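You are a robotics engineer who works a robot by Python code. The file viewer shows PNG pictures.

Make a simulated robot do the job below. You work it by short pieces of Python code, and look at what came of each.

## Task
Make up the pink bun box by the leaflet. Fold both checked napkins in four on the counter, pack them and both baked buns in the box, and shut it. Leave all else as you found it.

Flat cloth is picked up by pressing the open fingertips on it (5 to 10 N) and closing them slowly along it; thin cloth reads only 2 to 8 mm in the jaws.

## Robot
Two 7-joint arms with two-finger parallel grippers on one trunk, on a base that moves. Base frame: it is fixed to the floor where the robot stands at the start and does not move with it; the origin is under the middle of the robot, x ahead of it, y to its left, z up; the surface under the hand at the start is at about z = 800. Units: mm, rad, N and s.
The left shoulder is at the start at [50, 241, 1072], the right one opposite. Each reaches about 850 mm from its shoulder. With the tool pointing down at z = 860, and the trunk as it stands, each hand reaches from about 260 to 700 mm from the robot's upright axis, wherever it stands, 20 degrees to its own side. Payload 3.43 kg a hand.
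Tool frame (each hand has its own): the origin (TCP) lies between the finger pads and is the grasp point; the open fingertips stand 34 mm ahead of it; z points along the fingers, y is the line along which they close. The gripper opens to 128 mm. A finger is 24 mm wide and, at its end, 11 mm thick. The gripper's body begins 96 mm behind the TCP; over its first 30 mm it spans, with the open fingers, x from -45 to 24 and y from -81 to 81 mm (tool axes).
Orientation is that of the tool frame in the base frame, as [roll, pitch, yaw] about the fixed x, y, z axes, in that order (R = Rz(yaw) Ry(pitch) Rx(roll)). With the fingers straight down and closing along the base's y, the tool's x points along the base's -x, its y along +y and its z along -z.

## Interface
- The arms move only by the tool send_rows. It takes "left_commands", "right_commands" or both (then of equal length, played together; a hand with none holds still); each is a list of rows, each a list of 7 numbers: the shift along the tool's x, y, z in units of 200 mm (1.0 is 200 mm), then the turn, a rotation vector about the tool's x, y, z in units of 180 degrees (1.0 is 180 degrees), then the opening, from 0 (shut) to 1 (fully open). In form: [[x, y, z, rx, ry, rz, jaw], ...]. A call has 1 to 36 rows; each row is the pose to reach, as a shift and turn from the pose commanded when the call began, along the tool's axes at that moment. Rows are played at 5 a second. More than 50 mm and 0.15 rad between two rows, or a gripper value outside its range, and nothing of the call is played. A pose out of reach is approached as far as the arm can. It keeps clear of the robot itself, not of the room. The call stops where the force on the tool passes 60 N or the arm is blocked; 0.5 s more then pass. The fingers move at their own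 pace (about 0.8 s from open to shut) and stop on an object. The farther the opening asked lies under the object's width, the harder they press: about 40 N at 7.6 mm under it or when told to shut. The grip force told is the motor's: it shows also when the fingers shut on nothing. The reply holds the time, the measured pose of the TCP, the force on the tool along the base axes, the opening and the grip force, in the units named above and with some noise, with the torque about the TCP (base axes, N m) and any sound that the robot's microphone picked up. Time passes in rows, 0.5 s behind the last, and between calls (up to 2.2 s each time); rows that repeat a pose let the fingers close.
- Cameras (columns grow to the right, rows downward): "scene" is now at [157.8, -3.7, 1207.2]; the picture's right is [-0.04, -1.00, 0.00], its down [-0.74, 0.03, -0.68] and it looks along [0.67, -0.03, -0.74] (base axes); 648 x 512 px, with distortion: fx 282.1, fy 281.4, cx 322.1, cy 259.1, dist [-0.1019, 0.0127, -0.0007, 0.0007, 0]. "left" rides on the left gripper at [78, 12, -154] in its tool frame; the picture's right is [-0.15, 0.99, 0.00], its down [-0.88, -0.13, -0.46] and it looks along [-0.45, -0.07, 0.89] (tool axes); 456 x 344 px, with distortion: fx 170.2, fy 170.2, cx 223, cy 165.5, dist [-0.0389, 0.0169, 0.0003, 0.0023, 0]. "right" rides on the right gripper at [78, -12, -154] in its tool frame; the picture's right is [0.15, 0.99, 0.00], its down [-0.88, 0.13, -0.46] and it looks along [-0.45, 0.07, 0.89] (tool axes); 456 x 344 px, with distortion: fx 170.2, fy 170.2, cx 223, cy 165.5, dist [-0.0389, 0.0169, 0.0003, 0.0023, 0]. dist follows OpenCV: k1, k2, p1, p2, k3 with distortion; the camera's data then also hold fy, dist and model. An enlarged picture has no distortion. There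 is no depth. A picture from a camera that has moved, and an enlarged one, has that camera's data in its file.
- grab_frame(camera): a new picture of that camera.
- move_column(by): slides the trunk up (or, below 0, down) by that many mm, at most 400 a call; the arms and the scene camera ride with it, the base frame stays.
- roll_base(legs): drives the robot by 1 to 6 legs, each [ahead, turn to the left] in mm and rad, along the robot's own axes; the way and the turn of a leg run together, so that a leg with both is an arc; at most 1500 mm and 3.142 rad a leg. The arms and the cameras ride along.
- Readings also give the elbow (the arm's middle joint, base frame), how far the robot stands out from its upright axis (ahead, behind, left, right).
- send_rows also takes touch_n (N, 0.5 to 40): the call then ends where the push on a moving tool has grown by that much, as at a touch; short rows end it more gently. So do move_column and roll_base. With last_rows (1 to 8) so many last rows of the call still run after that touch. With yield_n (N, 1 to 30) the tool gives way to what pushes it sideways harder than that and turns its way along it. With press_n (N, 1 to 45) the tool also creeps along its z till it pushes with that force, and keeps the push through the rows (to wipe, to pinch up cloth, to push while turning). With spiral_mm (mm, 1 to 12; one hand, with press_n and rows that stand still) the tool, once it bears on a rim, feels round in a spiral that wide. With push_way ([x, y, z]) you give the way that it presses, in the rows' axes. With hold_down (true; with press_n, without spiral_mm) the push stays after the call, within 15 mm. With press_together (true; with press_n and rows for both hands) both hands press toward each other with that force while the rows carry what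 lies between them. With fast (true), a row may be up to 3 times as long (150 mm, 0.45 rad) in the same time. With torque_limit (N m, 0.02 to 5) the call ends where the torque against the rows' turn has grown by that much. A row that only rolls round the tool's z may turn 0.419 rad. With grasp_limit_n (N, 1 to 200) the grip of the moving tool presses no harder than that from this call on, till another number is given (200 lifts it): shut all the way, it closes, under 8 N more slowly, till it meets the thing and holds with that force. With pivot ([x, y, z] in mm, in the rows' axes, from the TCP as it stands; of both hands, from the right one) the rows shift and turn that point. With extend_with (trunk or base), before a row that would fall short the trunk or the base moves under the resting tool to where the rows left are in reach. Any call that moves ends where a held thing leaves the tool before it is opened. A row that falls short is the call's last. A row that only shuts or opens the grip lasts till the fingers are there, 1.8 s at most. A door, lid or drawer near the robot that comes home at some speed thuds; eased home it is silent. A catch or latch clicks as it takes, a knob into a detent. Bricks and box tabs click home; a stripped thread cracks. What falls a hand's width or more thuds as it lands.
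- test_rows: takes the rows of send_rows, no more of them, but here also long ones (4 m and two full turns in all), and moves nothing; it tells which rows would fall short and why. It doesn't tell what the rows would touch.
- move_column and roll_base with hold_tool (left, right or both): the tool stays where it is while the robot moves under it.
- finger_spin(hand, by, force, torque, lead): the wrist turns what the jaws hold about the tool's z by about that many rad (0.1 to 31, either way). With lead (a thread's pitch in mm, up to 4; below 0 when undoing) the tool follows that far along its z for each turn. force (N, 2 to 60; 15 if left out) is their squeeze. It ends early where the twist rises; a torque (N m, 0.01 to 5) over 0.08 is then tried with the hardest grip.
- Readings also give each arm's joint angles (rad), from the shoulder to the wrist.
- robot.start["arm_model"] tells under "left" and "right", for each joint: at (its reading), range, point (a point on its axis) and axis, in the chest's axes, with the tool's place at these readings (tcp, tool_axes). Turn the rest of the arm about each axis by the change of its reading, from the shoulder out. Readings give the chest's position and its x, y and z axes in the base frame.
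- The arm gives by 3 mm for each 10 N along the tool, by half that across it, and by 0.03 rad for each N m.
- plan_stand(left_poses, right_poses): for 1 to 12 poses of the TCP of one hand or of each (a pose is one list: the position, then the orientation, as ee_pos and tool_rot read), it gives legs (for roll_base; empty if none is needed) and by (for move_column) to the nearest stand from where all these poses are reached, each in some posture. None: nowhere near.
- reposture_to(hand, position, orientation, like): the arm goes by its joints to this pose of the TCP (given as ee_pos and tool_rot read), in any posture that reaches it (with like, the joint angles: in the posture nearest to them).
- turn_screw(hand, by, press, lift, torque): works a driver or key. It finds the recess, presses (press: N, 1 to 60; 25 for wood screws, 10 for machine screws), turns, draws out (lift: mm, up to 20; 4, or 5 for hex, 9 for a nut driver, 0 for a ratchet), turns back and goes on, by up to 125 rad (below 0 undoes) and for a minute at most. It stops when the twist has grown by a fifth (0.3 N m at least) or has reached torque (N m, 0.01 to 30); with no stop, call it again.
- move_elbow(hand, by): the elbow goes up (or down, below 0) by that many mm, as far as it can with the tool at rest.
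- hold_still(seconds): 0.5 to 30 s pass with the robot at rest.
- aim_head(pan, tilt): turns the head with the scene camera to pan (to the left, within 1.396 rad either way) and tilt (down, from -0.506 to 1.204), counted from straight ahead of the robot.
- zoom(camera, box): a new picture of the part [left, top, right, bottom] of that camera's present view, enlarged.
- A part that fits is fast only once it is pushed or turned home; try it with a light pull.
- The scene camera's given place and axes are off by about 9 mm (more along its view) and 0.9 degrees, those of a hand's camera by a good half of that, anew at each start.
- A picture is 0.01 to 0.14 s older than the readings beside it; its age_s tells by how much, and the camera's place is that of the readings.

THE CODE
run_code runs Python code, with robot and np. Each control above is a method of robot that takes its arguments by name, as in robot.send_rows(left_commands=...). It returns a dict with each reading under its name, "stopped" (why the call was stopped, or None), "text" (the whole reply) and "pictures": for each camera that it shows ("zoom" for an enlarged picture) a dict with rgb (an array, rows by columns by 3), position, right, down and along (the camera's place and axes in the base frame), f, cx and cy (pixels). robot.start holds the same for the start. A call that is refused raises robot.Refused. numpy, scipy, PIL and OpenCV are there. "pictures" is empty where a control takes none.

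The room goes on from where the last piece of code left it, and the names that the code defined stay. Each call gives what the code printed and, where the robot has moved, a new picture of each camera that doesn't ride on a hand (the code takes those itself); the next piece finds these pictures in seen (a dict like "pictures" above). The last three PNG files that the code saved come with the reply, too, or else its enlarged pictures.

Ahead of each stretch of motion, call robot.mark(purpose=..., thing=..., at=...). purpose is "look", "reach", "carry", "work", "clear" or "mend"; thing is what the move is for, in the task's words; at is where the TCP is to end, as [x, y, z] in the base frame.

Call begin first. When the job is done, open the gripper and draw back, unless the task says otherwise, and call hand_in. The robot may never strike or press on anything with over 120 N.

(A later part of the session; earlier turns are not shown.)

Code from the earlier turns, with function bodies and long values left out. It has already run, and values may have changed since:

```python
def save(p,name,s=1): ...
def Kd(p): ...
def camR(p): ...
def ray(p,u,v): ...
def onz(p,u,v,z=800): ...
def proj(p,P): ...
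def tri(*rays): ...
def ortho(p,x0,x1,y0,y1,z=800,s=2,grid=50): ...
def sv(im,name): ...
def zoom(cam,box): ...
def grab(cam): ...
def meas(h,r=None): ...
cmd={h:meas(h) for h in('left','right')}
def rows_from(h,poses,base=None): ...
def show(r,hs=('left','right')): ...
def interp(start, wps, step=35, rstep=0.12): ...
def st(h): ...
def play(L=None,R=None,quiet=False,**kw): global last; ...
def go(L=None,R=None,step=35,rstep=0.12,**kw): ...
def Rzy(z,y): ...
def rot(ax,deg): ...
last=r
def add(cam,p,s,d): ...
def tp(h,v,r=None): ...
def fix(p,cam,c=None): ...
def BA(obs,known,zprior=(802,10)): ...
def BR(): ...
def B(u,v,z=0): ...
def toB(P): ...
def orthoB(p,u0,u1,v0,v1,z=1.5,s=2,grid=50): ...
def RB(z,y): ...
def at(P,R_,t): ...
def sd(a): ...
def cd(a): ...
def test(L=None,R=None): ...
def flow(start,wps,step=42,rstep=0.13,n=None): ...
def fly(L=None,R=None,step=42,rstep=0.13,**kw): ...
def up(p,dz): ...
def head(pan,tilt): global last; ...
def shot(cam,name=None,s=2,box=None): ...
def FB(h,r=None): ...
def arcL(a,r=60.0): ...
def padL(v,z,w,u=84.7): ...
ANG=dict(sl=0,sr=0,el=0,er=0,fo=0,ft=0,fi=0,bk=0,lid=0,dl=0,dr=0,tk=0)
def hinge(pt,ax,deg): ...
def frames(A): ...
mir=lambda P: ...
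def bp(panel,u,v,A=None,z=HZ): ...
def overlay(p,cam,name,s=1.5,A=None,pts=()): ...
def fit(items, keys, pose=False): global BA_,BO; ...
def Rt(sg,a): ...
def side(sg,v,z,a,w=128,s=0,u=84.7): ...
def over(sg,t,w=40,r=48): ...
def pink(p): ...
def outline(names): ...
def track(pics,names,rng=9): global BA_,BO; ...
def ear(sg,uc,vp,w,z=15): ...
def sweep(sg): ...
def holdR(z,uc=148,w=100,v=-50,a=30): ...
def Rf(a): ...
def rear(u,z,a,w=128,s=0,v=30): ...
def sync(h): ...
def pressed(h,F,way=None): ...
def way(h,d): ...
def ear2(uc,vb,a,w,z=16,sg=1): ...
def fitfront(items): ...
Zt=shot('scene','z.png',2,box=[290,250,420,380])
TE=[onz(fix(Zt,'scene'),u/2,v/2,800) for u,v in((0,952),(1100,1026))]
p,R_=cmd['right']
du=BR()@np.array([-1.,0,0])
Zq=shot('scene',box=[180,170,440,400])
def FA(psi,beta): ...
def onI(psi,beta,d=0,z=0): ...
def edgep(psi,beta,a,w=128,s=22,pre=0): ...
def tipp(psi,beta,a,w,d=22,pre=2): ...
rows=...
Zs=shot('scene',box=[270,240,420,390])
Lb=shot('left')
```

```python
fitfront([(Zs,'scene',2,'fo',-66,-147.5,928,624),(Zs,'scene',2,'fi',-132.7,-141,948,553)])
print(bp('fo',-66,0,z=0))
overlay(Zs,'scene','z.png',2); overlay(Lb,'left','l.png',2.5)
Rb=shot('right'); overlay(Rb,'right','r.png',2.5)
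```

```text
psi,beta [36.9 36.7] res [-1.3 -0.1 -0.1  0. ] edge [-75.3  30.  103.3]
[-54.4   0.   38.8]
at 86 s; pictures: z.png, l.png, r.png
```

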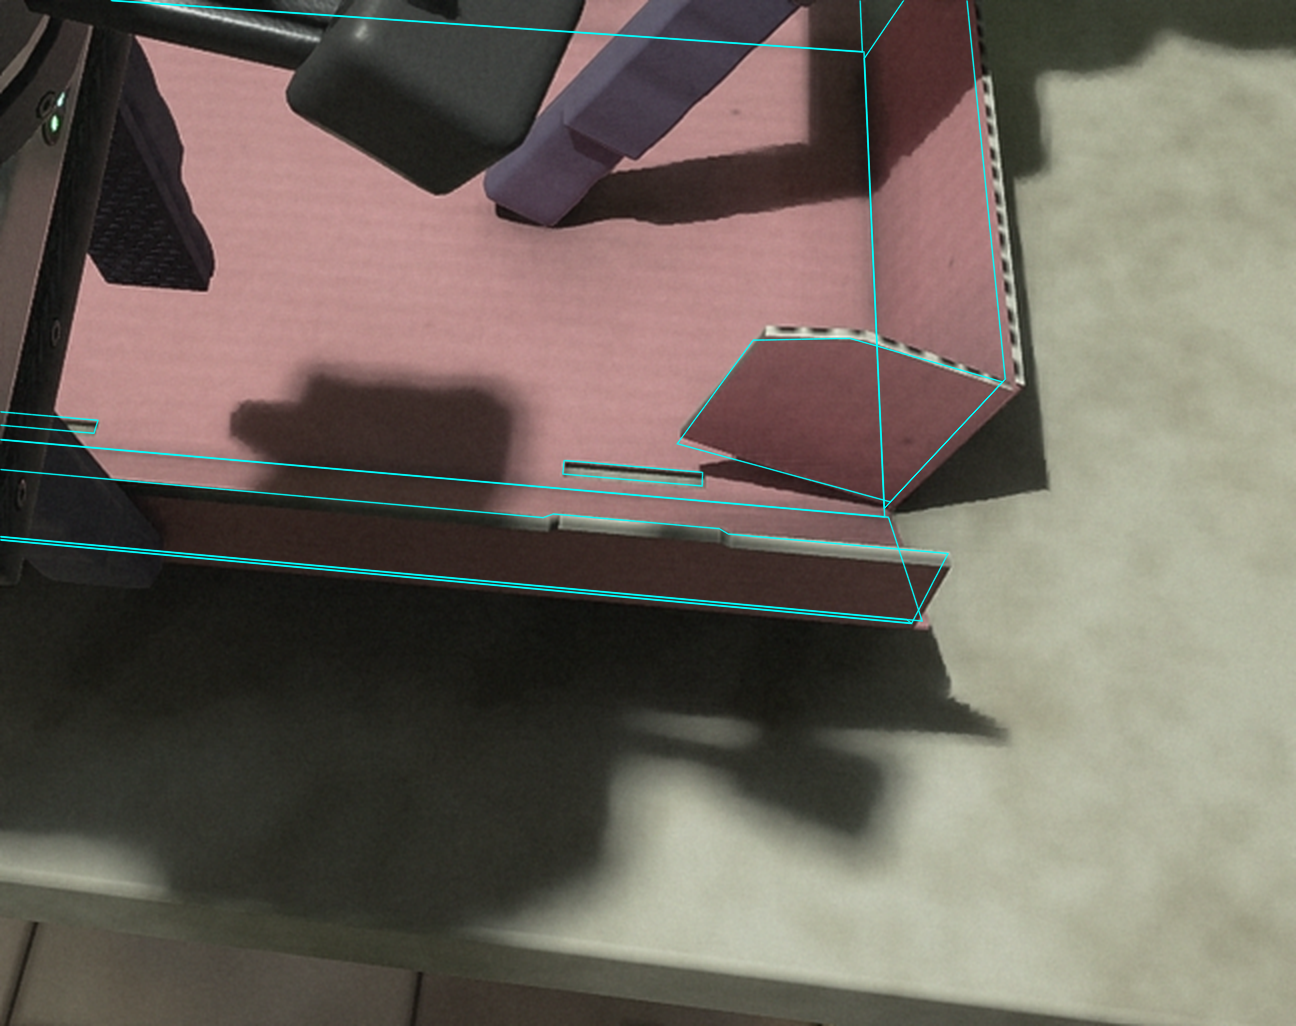

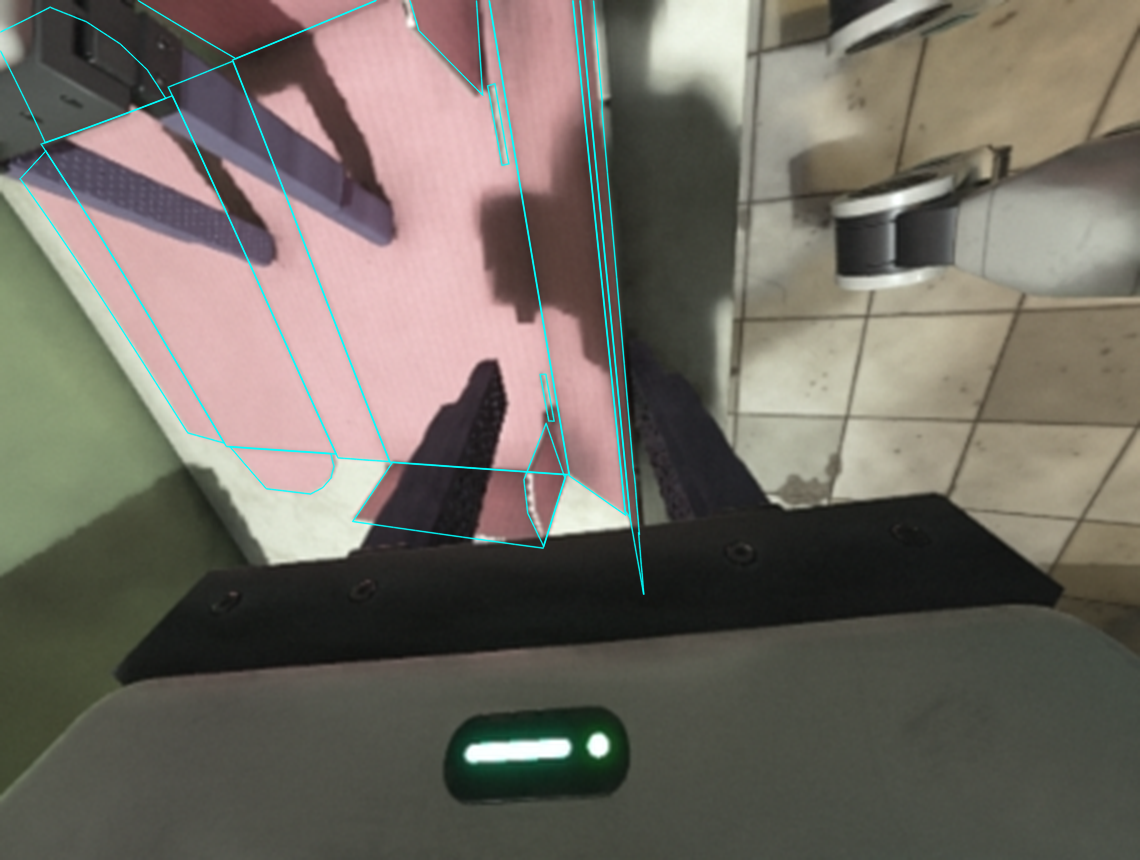

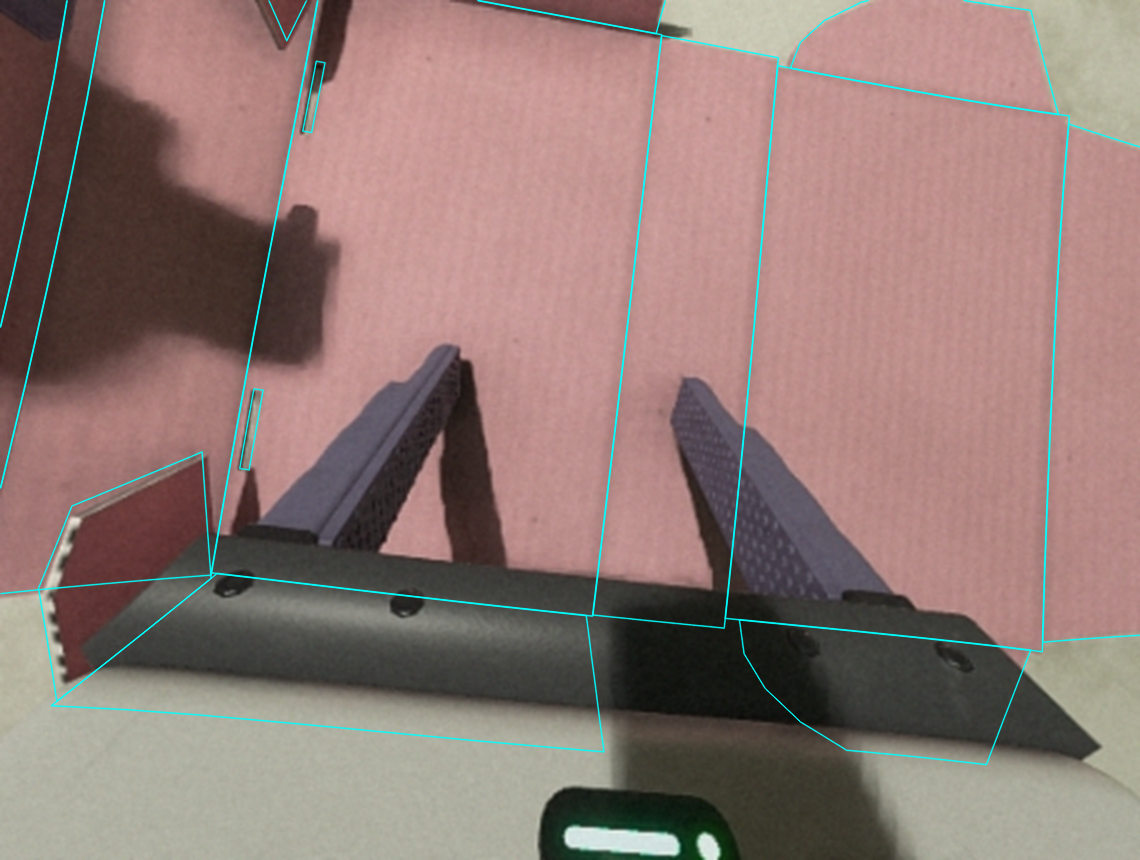

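```python
def gripI(psi,beta,d=35,w=4.5,split=0.5):
    A=dict(fo=psi,ft=beta*split,fi=beta*(1-split)); q=bp('fi',-132.7+d,0,A,0.9); a=90-psi-beta
    return (at(B(q[0],30,q[2]),Rf(a),[0,0,34]),Rf(a),w)
print(toB(gripI(37,36)[0]),toB(cmd['left'][0]))
rows=[rear(-63,70.3,18,30),rear(-63,70.3,17.5,14),gripI(37,36),gripI(37,36)]
rows+=[gripI(37,b,split=s) for b,s in((43,.5),(51,.55),(59,.6),(67,.6),(75,.6),(83,.6))]
rows2=[gripI(p,b,split=.6) for p,b in((45,76),(54,67),(63,58),(72,50),(80,43))]
test(L=rows+rows2)
r=play(L=rows); print(FB('left'),FB('right'))
Zs=shot('scene',box=[270,240,420,390]); overlay(Zs,'scene','z.png',2,dict(fo=37,ft=50,fi=33)); Lb=shot('left'); overlay(Lb,'left','l.png',2.5,dict(fo=37,ft=50,fi=33))
```

```text
[-74.7  30.  102.5] [-47.   30.  111.2]
every row is in reach
t 88.2 stopped: None
  left [415.3  60.  900.1] [150.1  -0.3 -98.7] F [-5.9, -0.6, 3.4] T [-0.14, -0.83, -0.17] w 4.8 g 2.2 q [1.69, 0.21, -1.67, 1.22, -1.03, 1.88, -0.66] el [356.0, 285.0, 1109.0]
  > left joints allow a turn about the tool's z of: [2.269, -4.014]
[-5.7 -1.5  3.4] [ 8.6 -0.6 22. ]
at 88 s; pictures: scene, z.png, l.png
```

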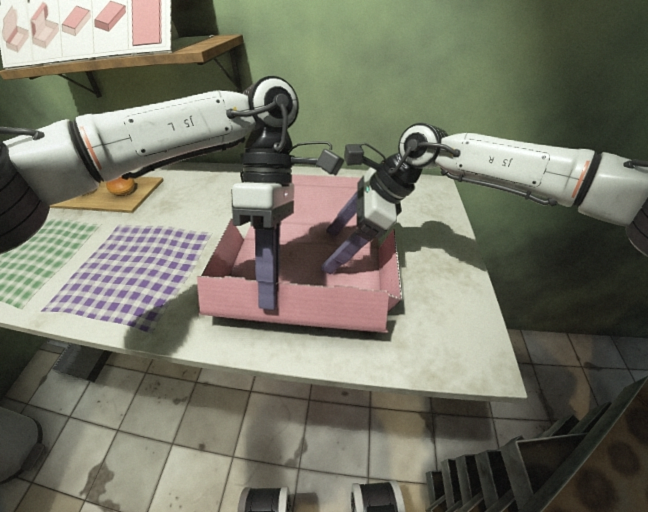

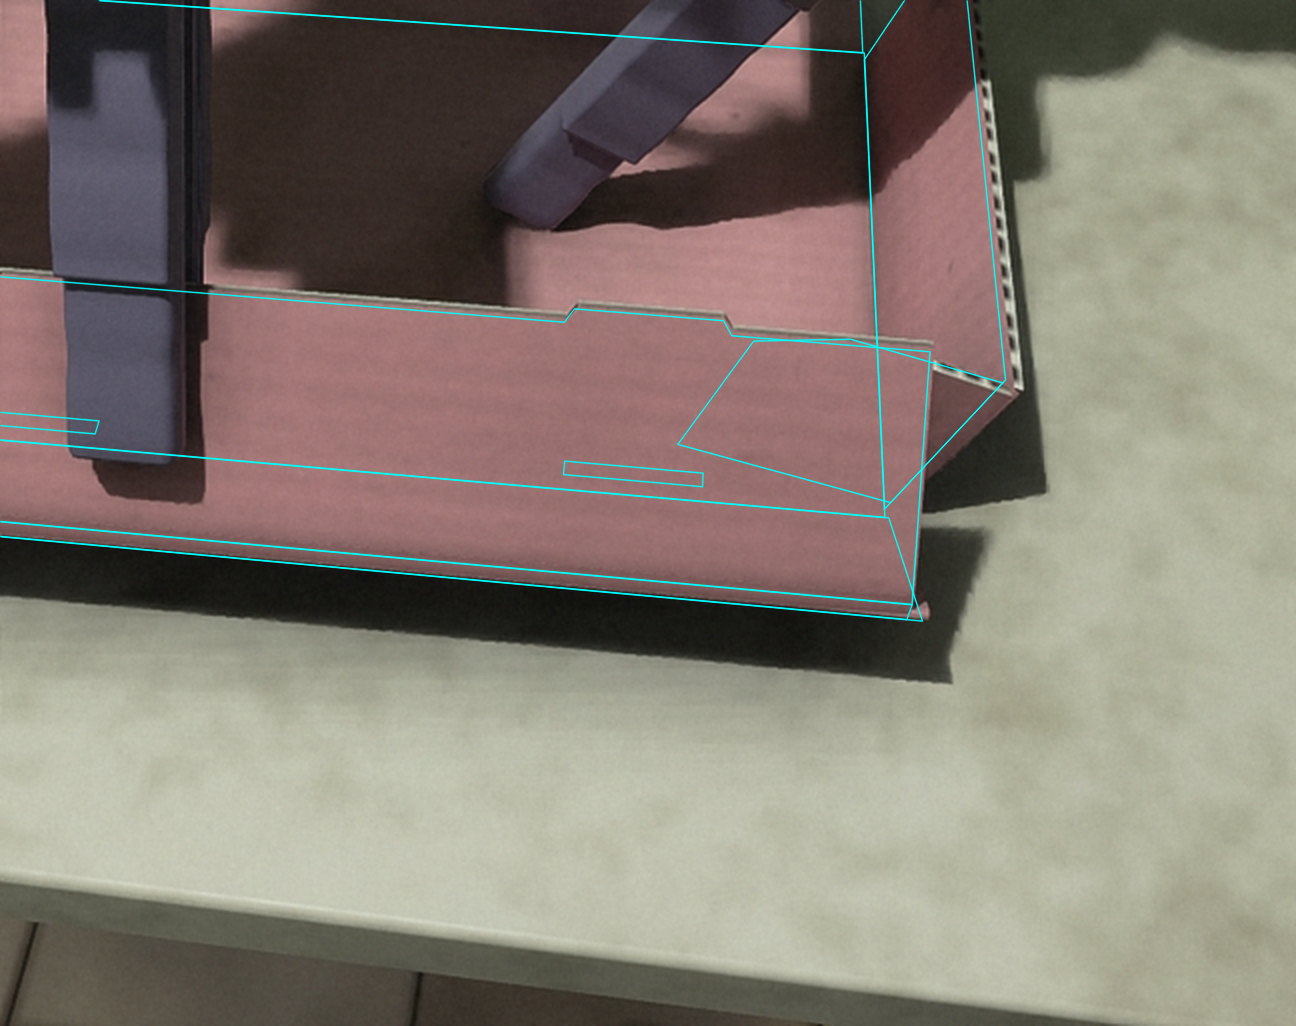

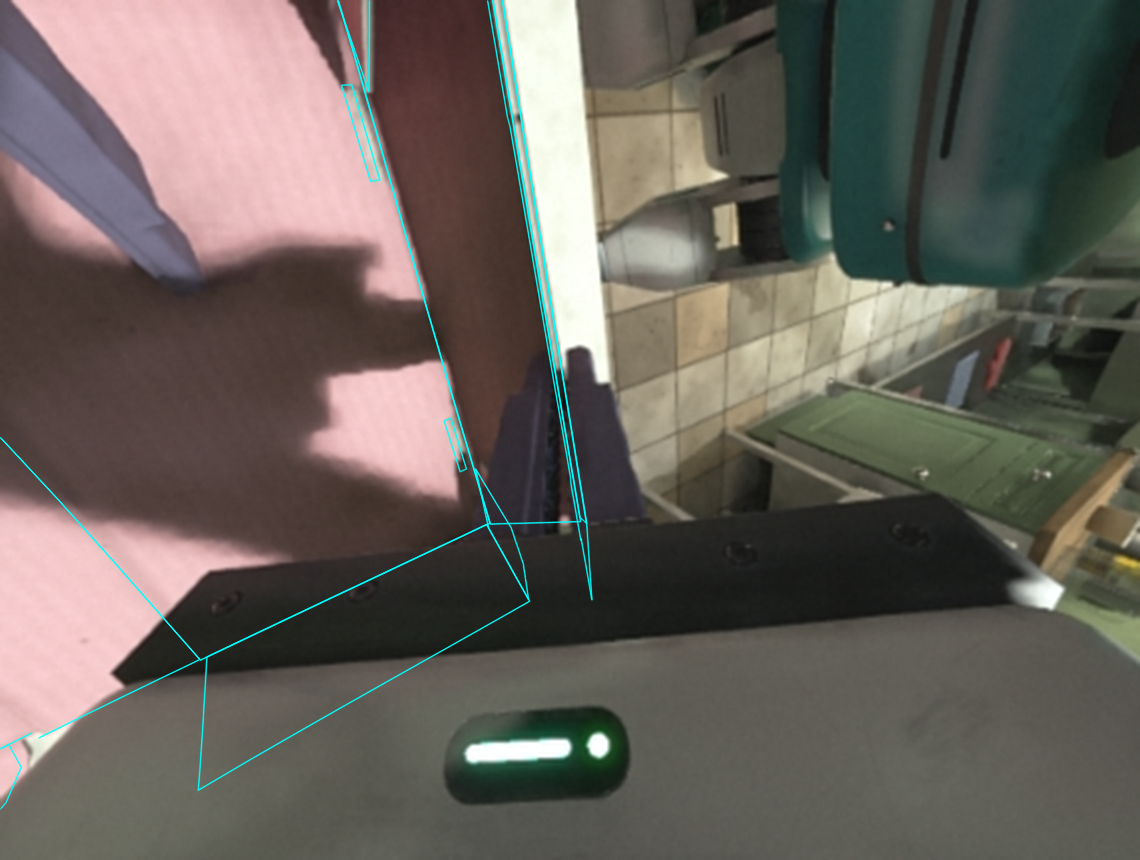

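```python
rows2=[gripI(p,b,d=34,split=.62) for p,b in((47,74),(56,65),(65,56),(74,48),(82,42),(88,38))]
r=play(L=rows2); print(FB('left'),FB('right'))
A=dict(fo=88,ft=24,fi=14)
Zs=shot('scene',box=[190,210,420,350]); overlay(Zs,'scene','z.png',2,A); Lb=shot('left'); overlay(Lb,'left','l.png',2.5,A); Rb=shot('right'); overlay(Rb,'right','r.png',2.5,A)
```

```text
[resync left err 42.8 mm 0.093 rad]
t 89.1 stopped: stopped in row 2 (left hand): the held thing left the tool; the commanded pose is now the measured one
  left [430.8  57.7 911.7] [149.3   0.1 -98.7] F [-4.4, 0.7, 0.6] T [-0.22, -0.59, -0.28] w 4.6 g 1.7 q [1.76, 0.14, -1.76, 1.09, -0.95, 1.89, -0.75] el [355.0, 266.0, 1127.0]
  > left joints allow a turn about the tool's z of: [2.269, -4.014]
  > stopped in row 2 (left hand): the held thing left the tool; the commanded pose is now the measured one
[-4.5  0.   0.6] [ 8.  -0.7 22.6]
at 89 s; pictures: scene, z.png, l.png, r.png
```

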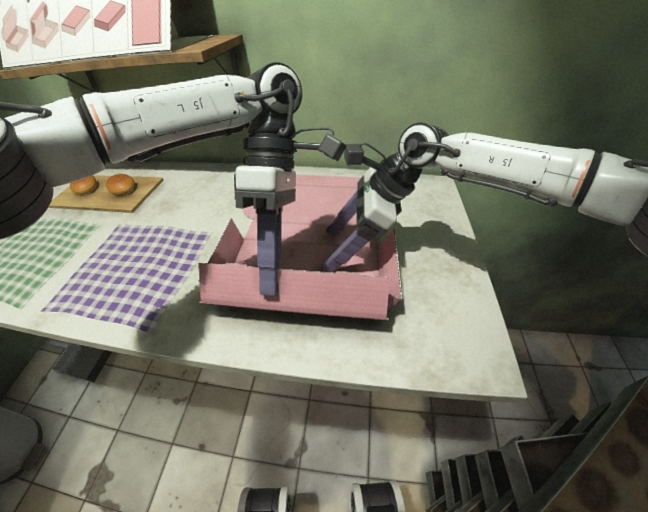

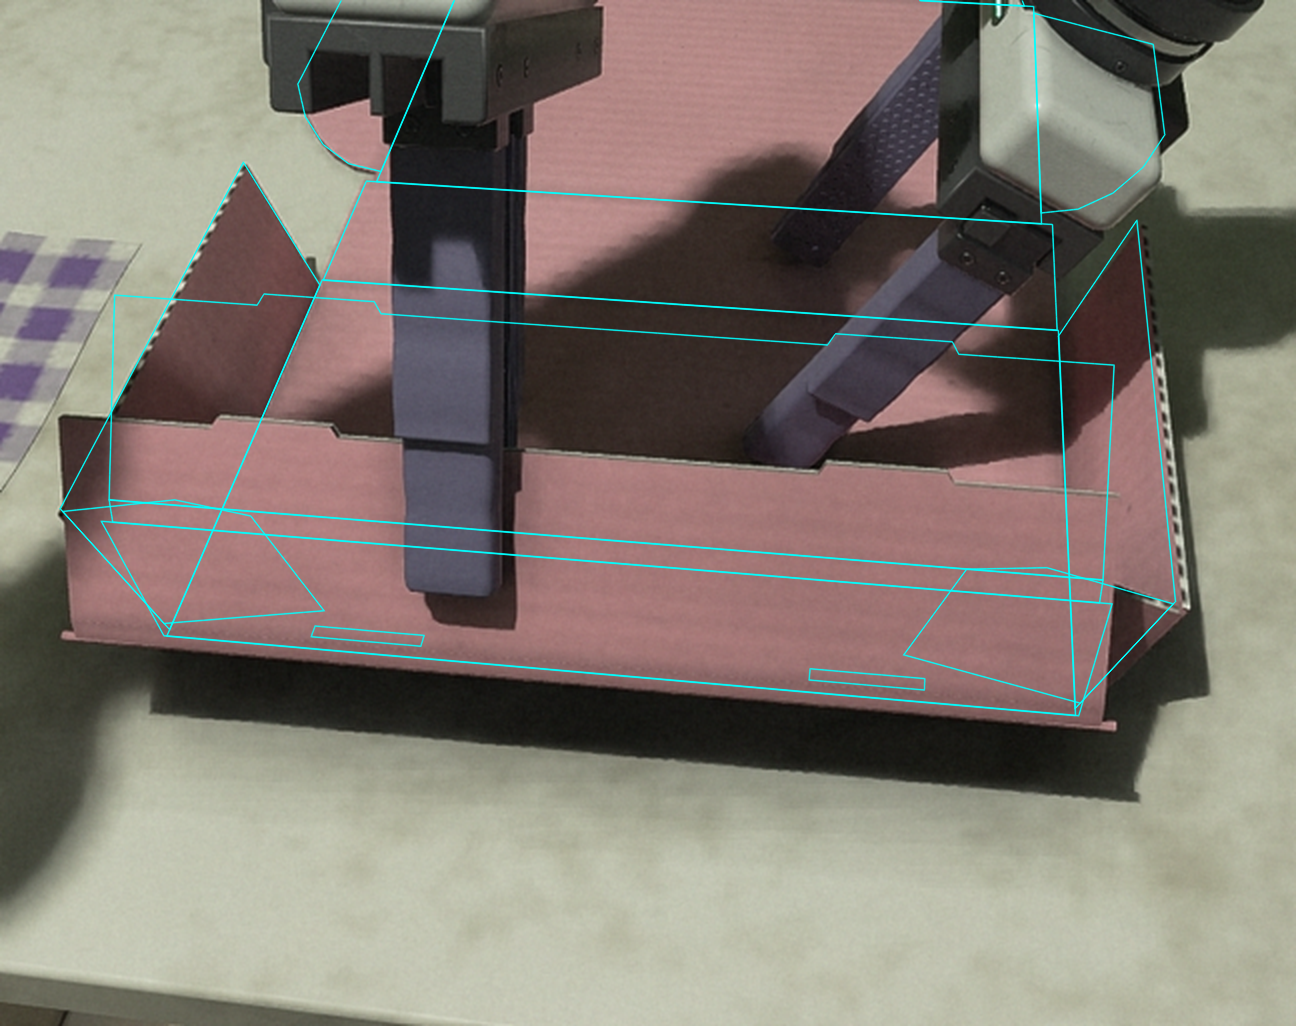

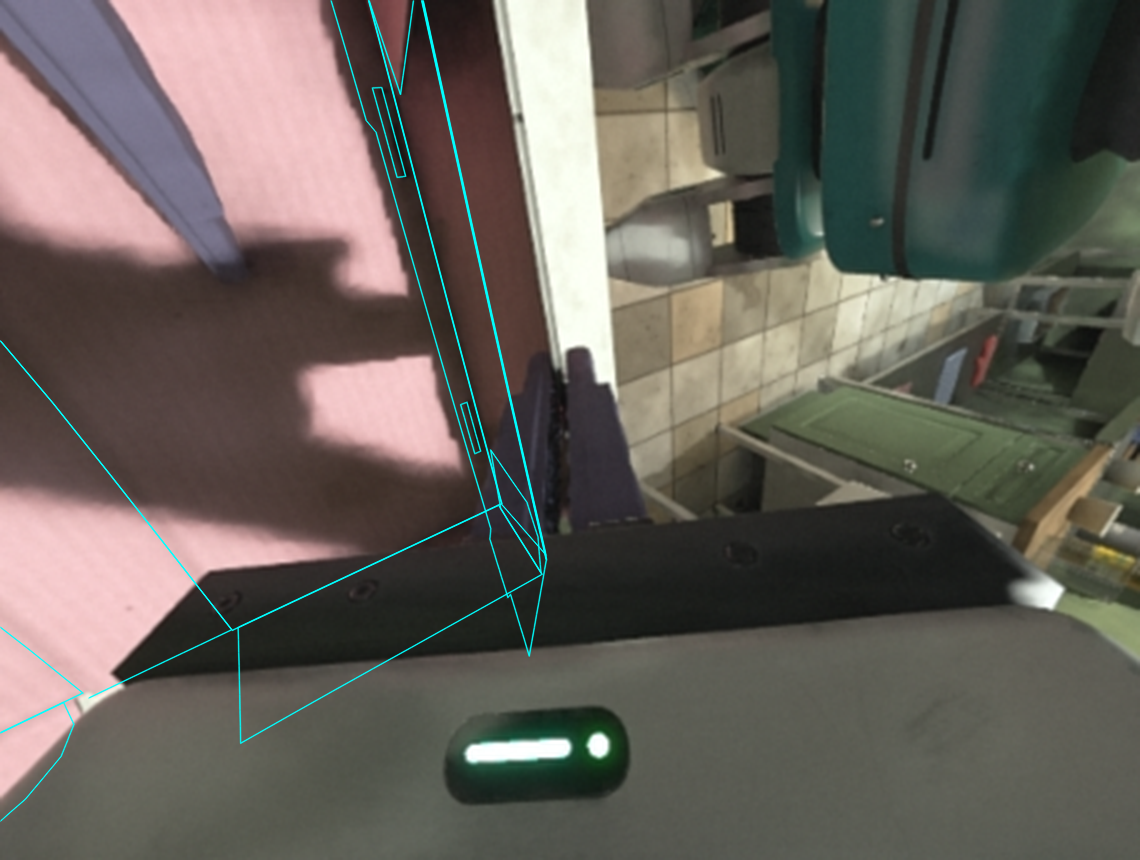

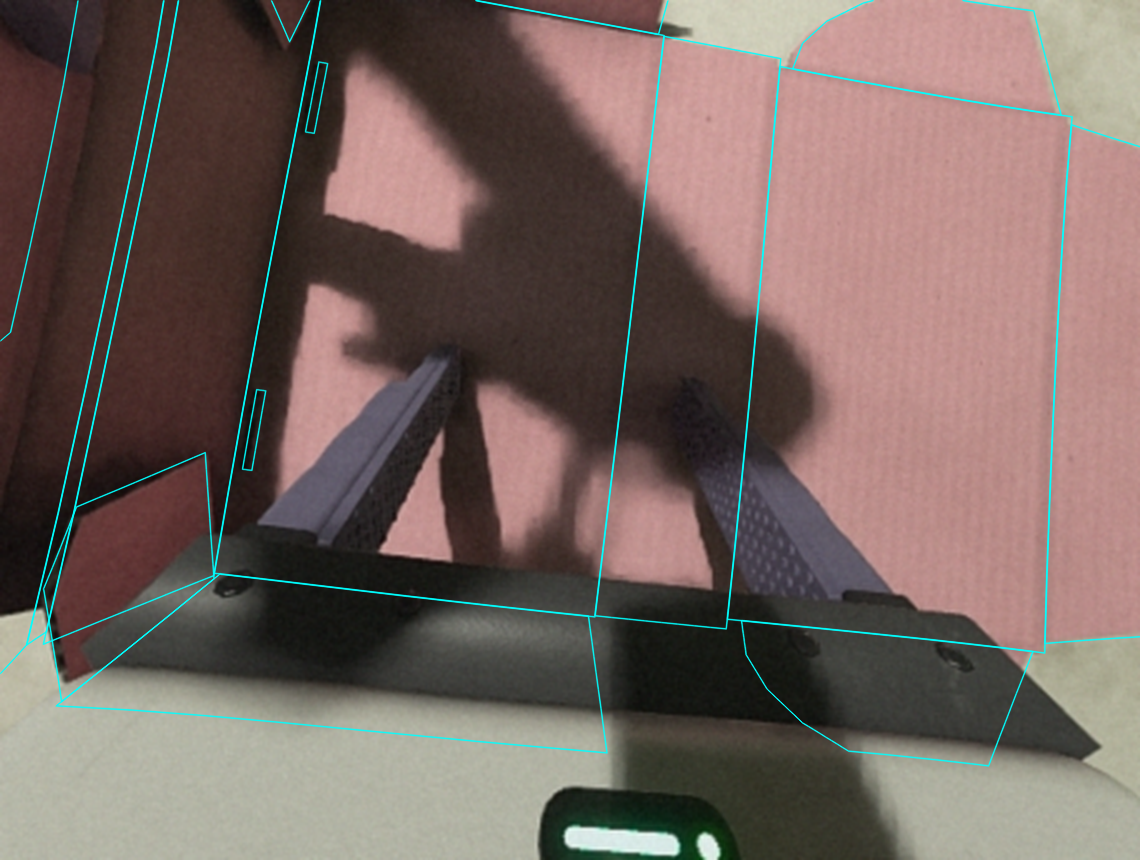

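```python
fitfront([(Zs,'scene',2,'fo',-66,-147.5,1113,724),(Zs,'scene',2,'fi',-132.7,-141,1118,492),(Zs,'scene',2,'fo',-66,147.5,64,633),(Zs,'scene',2,'fi',-132.7,141,60,416)])
r=play(L=[gripI(p,b,d=34,split=.62) for p,b in((60,61),(68,53),(76,46),(83,41),(88,38))]); print(FB('left'),FB('right'))
A=dict(fo=88,ft=24,fi=14)
Zs=shot('scene',box=[190,210,420,350]); overlay(Zs,'scene','z.png',2,A); Lb=shot('left'); overlay(Lb,'left','l.png',2.5,A); Rb=shot('right','r.png',2.5,[0,130,160,300])
```

```text
psi,beta [56.5 63. ] res [-0.  -0.1  0.2  1.   0.4 -0.4  0.6 -0.3] edge [ -8.7  30.  115.4]
t 91.1 stopped: None
  left [471.7  50.4 921.4] [144.   -0.1 -98.5] F [-5.6, -0.6, 1.1] T [-0.09, -0.51, -0.34] w 4.6 g 1.5 q [1.84, -0.19, -2.41, 0.52, -0.42, 2.01, -1.16] el [345.0, 168.0, 1140.0]
  > left joints allow a turn about the tool's z of: [1.745, -4.189]
[-5.4 -1.4  1.1] [ 8.2 -0.7 22.4]
at 91 s; pictures: scene, z.png, l.png, r.png
```

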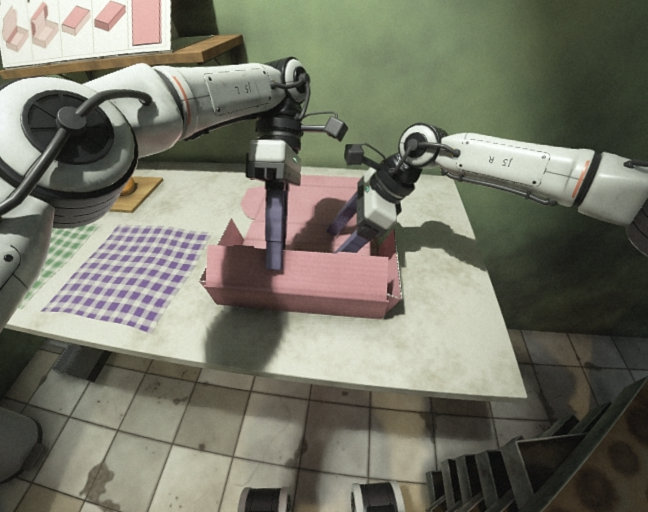

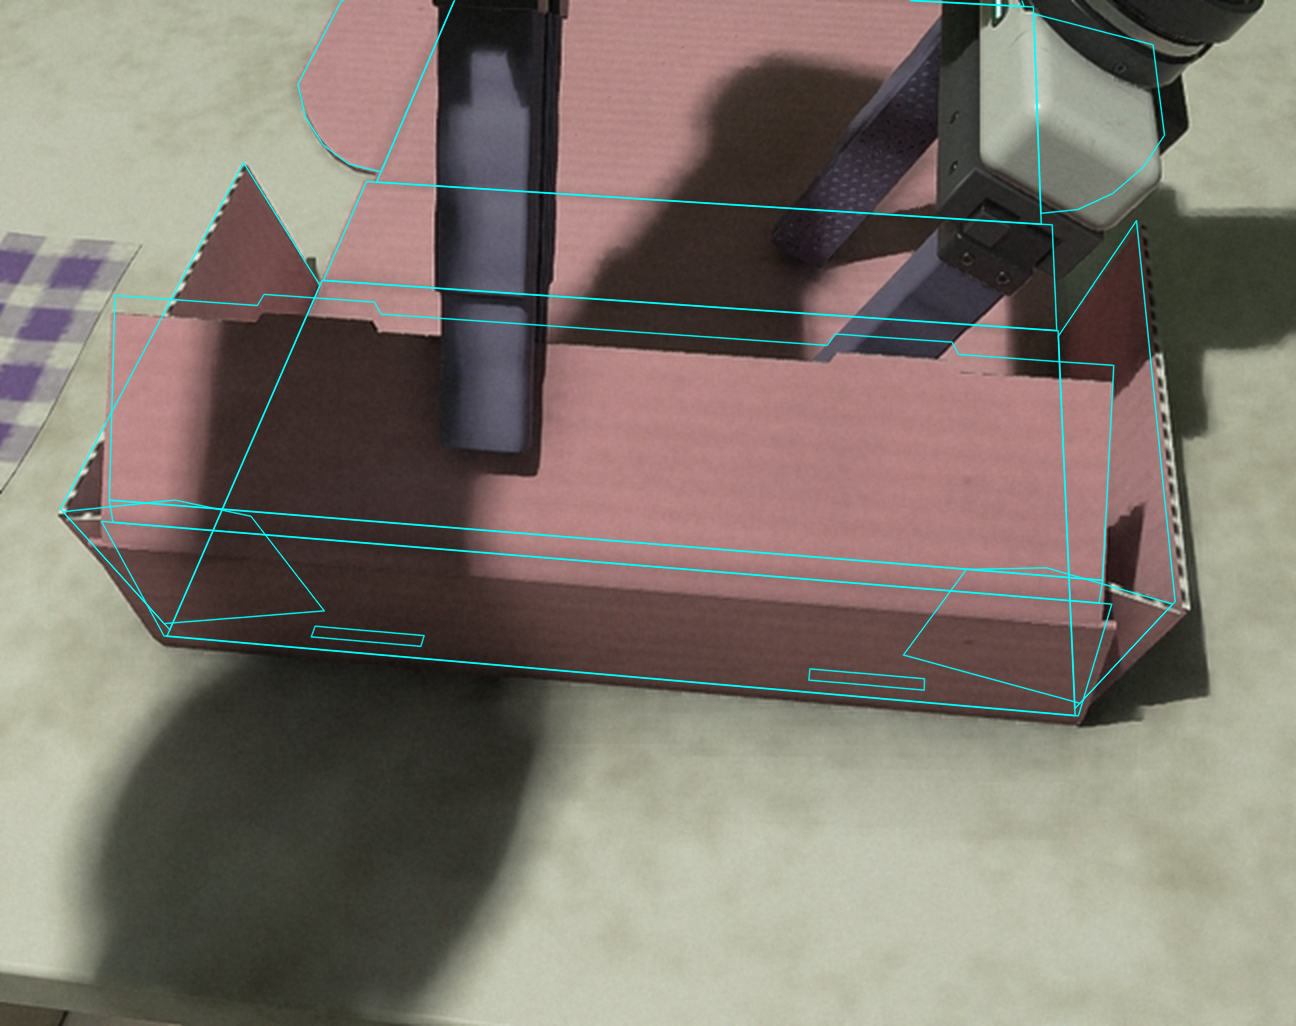

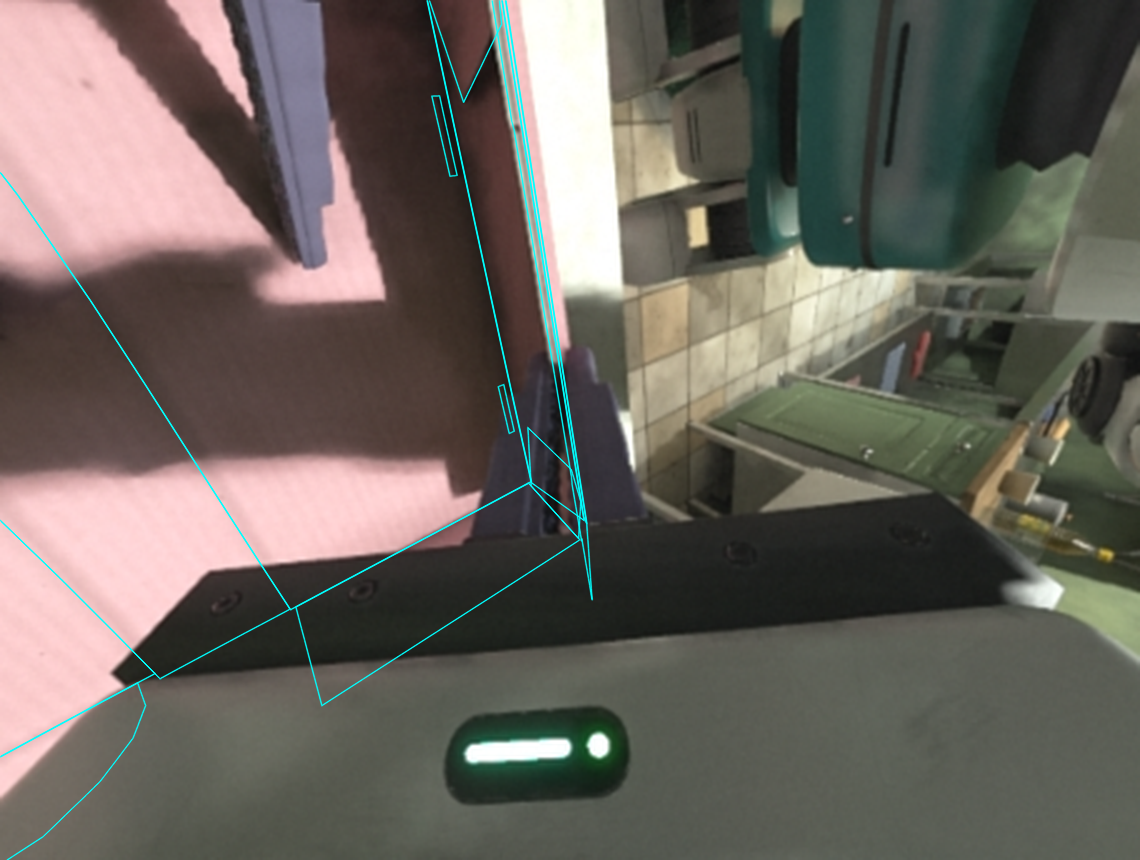

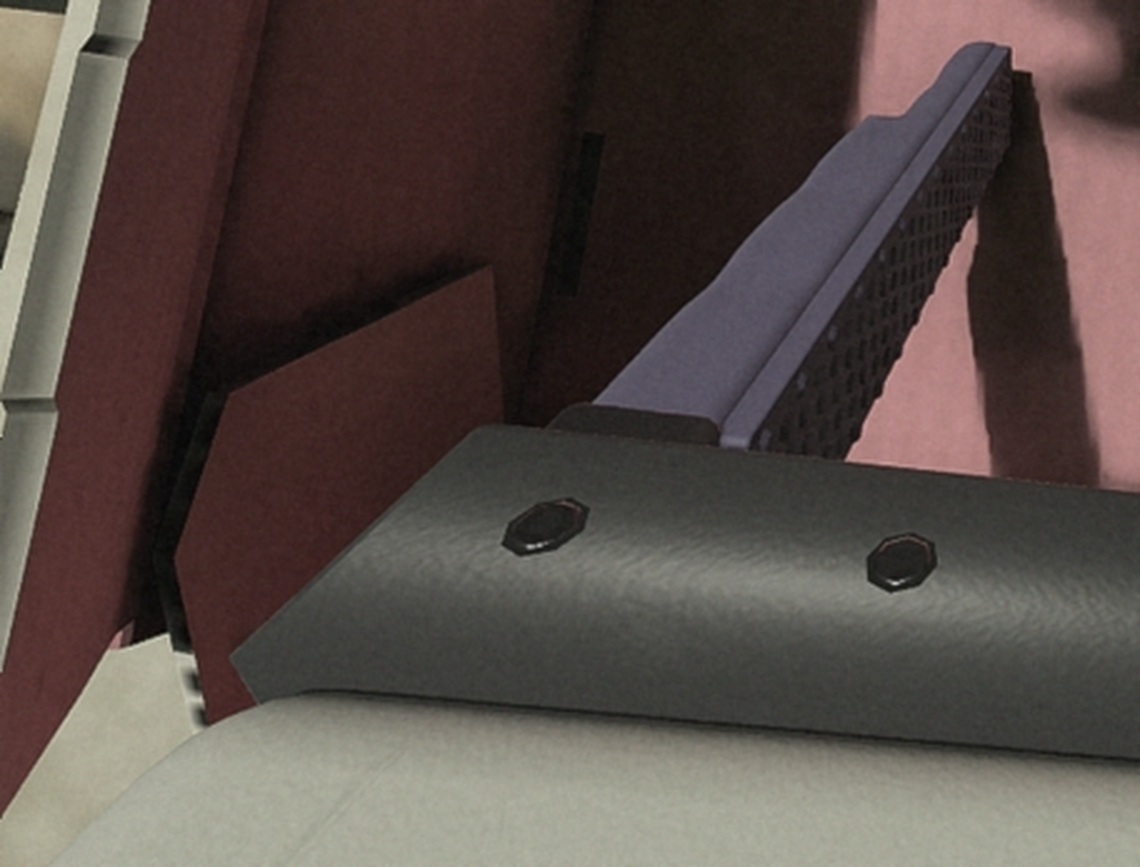

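```python
def fit3(items):
    fit(items,['fo','ft','fi'])
    F=np.linalg.inv(frames(ANG)['fi']); w=last['left_width']
    for n,t in(('rear tip',[0,w/2,34]),('far tip',[0,-w/2,34])):
        P=toB(tp('left',t)); q=F@np.r_[P,1]; print(n,P,'d %.1f off %.1f'%(q[0]+132.7,q[2]))
ANG.update(fo=83,ft=28,fi=18)
fit3([(Zs,'scene',2,'fo',-66,-147.5,1114,621),(Zs,'scene',2,'fi',-132.7,-141,1114,383),(Zs,'scene',2,'fo',-66,147.5,93,539),(Zs,'scene',2,'fi',-132.7,141,112,314)])
def PI(psi,beta,d,pre=0,split=.62):
    q=bp('fi',-132.7+d,0,dict(fo=psi,ft=beta*split,fi=beta*(1-split)),pre); return q[0],q[2]
for x in((83,46),(80,52),(84,58),(88,64),(90,72),(90,78)): print(x,np.round(PI(*x,31,1),1))
```

```text
{'fo': 81.9, 'ft': 20.4, 'fi': 27.9} res mm [-0.2  0.3 -0.5  0.3 -0.7 -0.5 -0.1 -0.3]
rear tip [11.3 29.7 95.3] d 29.1 off 2.2
far tip [15.  29.7 92.5] d 28.7 off 6.7
(83, 46) [11.  94.7]
(80, 52) [ 9.1 93.2]
(84, 58) [18.  89.7]
(88, 64) [26.2 85.2]
(90, 72) [31.2 80. ]
(90, 78) [32.4 76.6]
at 91 s; pictures: none, as the robot has not moved
```

```python
def PI(psi,beta,d=29,pre=1.5,split=.48):
    q=bp('fi',-132.7+d,0,dict(fo=psi,ft=beta*split,fi=beta*(1-split)),pre); return q[0],q[2]
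rows=[rear(11.5,95,-30,14),rear(11.5,95,-23,24),rear(12,94.5,-16,34),rear(*PI(82,54),-9,42),rear(*PI(85,58),-2,46),rear(*PI(88,63),5,46),rear(*PI(90,70),12,46),rear(*PI(91,77),18,46)]
test(L=rows)
robot.mark(purpose='work',thing='roll the inner front wall over the ears',at=list(rows[-1][0]))
r=play(L=rows); print(FB('left'),FB('right'))
A=dict(fo=90,ft=37,fi=40)
Zs=shot('scene',box=[190,210,420,350]); overlay(Zs,'scene','z.png',2,A); Lb=shot('left'); overlay(Lb,'left','l.png',2.5,A); Rb=shot('right','r.png',2.5,[0,130,160,300])
```

```text
every row is in reach
t 93.1 stopped: None
  left [484.5  48.4 921.8] [-161.6   -0.2  -98.7] F [0.4, 3.8, 8.0] T [-0.17, 0.47, 0.07] w 45.5 g 0.1 q [2.33, 0.23, -2.24, 1.79, -1.18, 0.92, -0.43] el [281.0, 297.0, 1275.0]
  > left joints allow a turn about the tool's z of: [2.618, -3.665]
[-0.2  3.8  8. ] [ 9.3 -0.5 22.1]
at 93 s; pictures: scene, z.png, l.png, r.png
```

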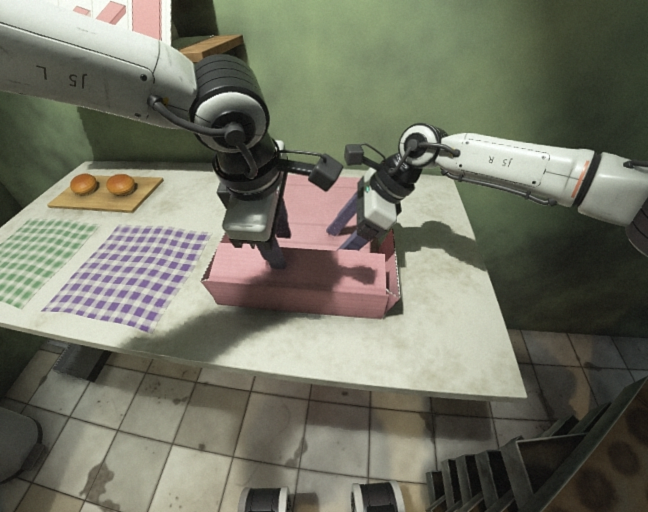

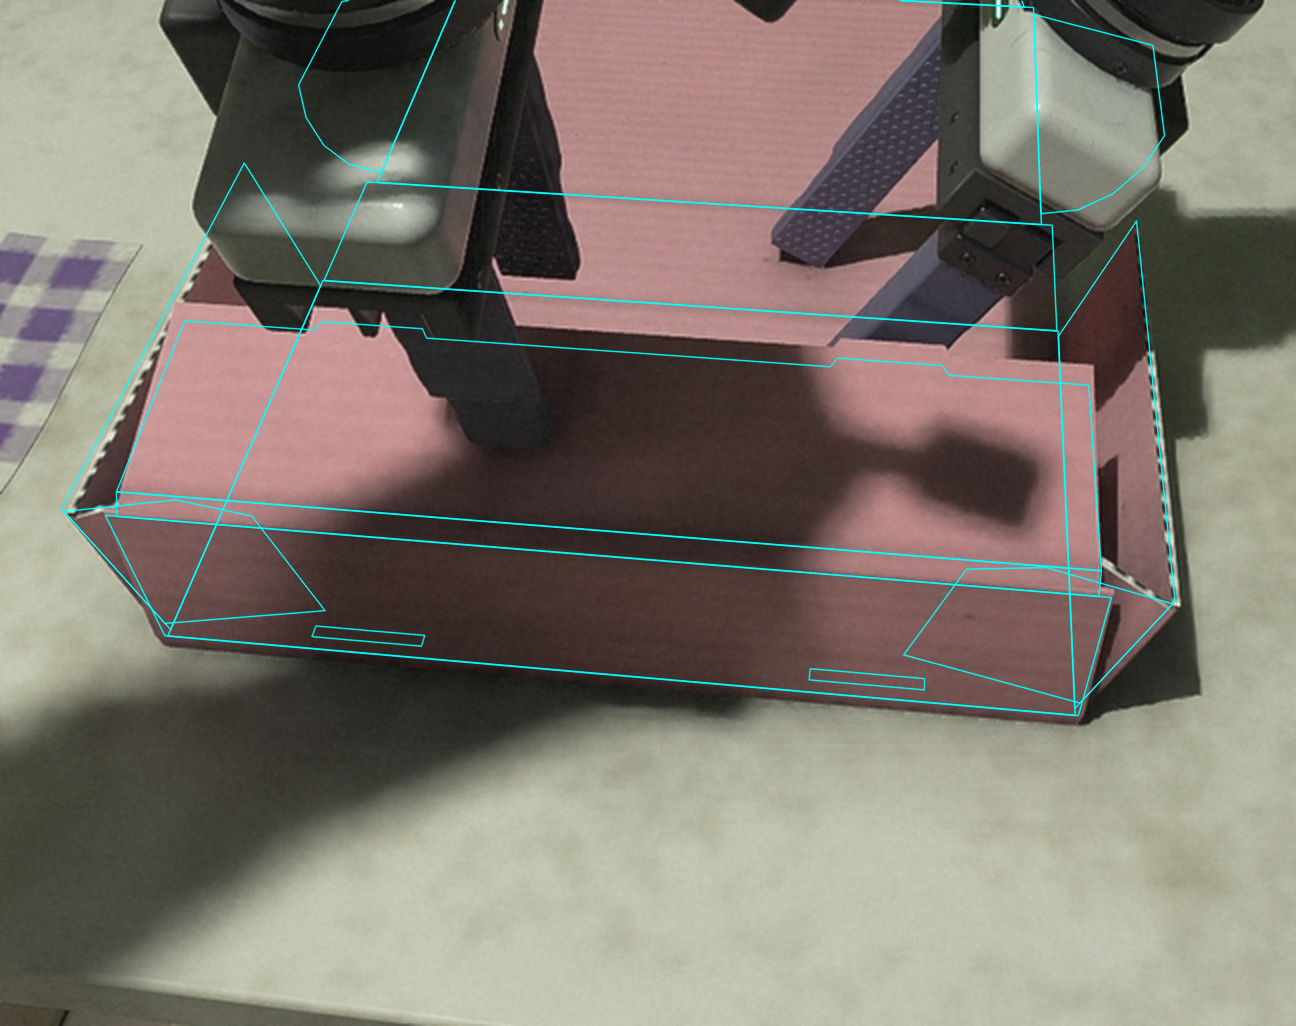

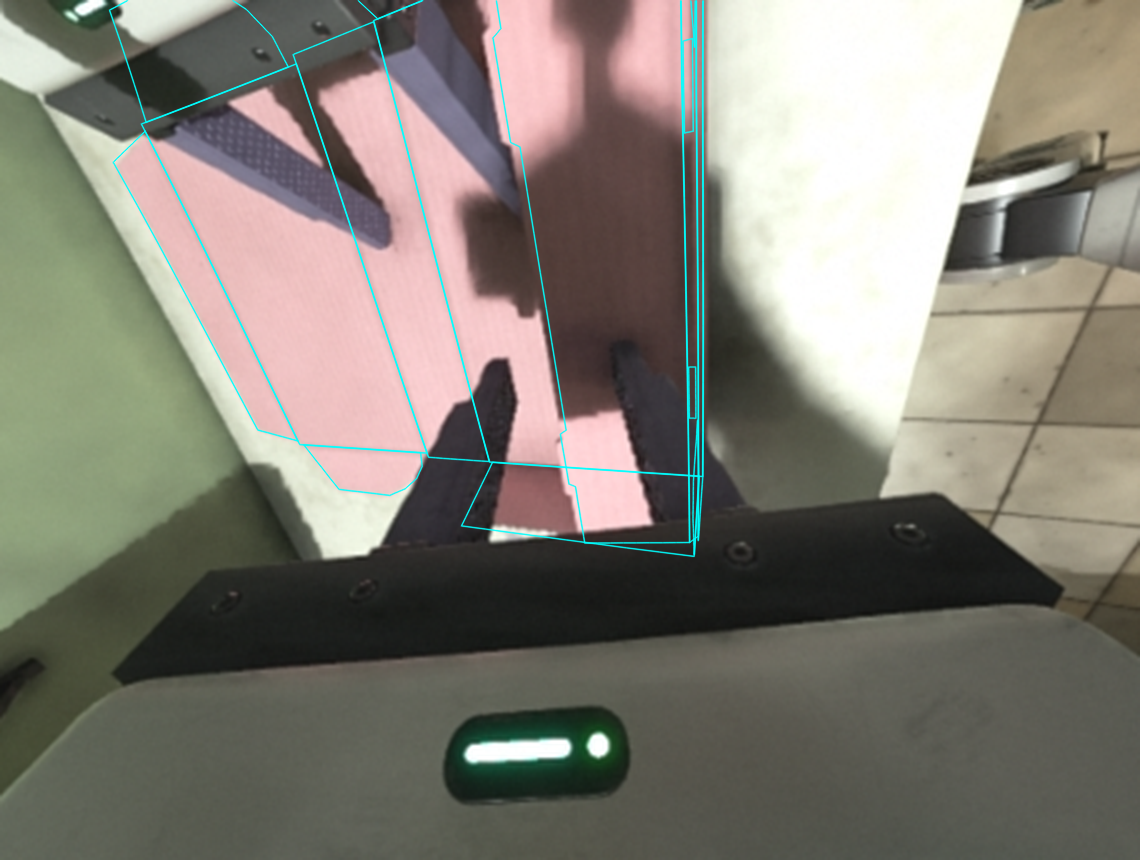

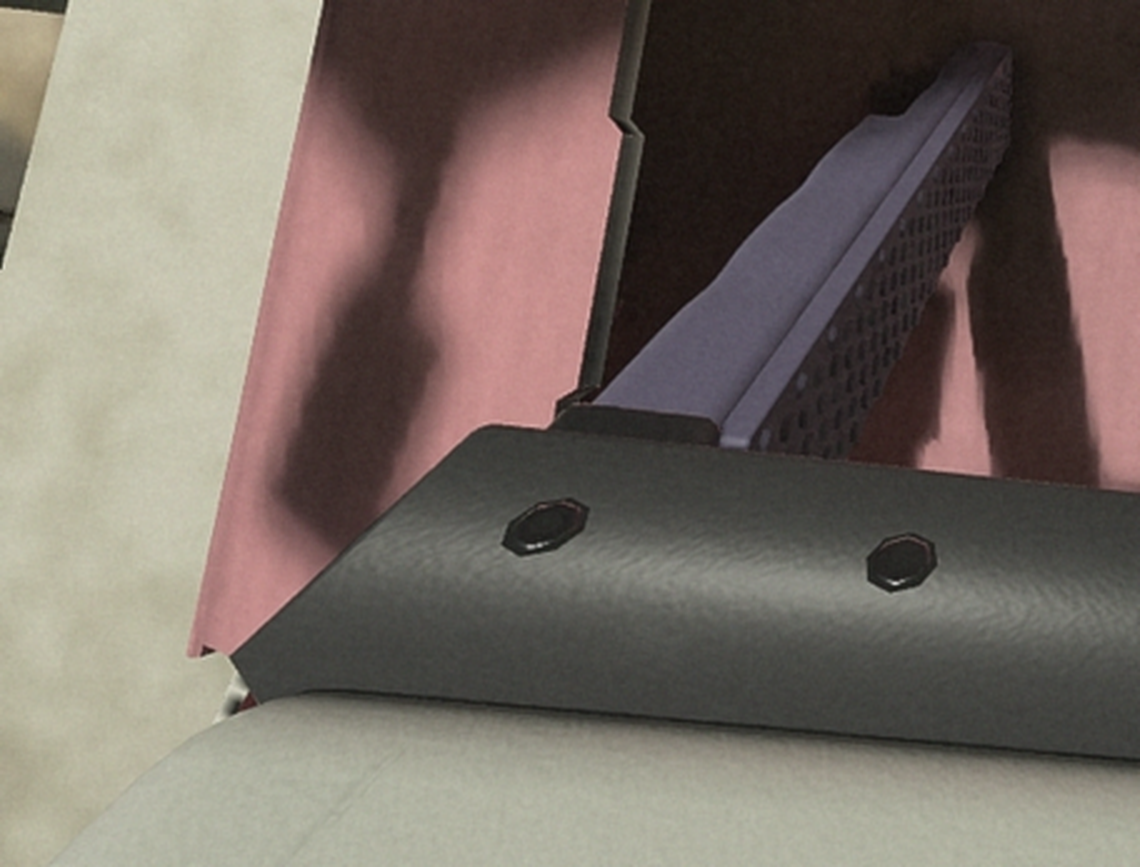

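```python
fit3([(Zs,'scene',2,'fo',-66,-147.5,1113,590),(Zs,'scene',2,'fi',-132.7,-141,1094,367),(Zs,'scene',2,'fo',-66,147.5,105,508)])
Za=shot('scene',box=[360,265,420,325]); overlay(Za,'scene','z0.png',1.5,dict(sr=76,er=90))
Zb=shot('scene',box=[185,255,245,315]); overlay(Zb,'scene','z.png',1.5,dict(sl=79,el=90))
```

```text
{'fo': 91.2, 'ft': 28.9, 'fi': 37.2} res mm [-0.4 -0.   0.   0.   0.   0.1]
rear tip [35.3 29.7 82.4] d 26.6 off 3.9
far tip [78.4 29.7 96.7] d -18.8 off 7.4
at 93 s; pictures: z0.png, z.png
```

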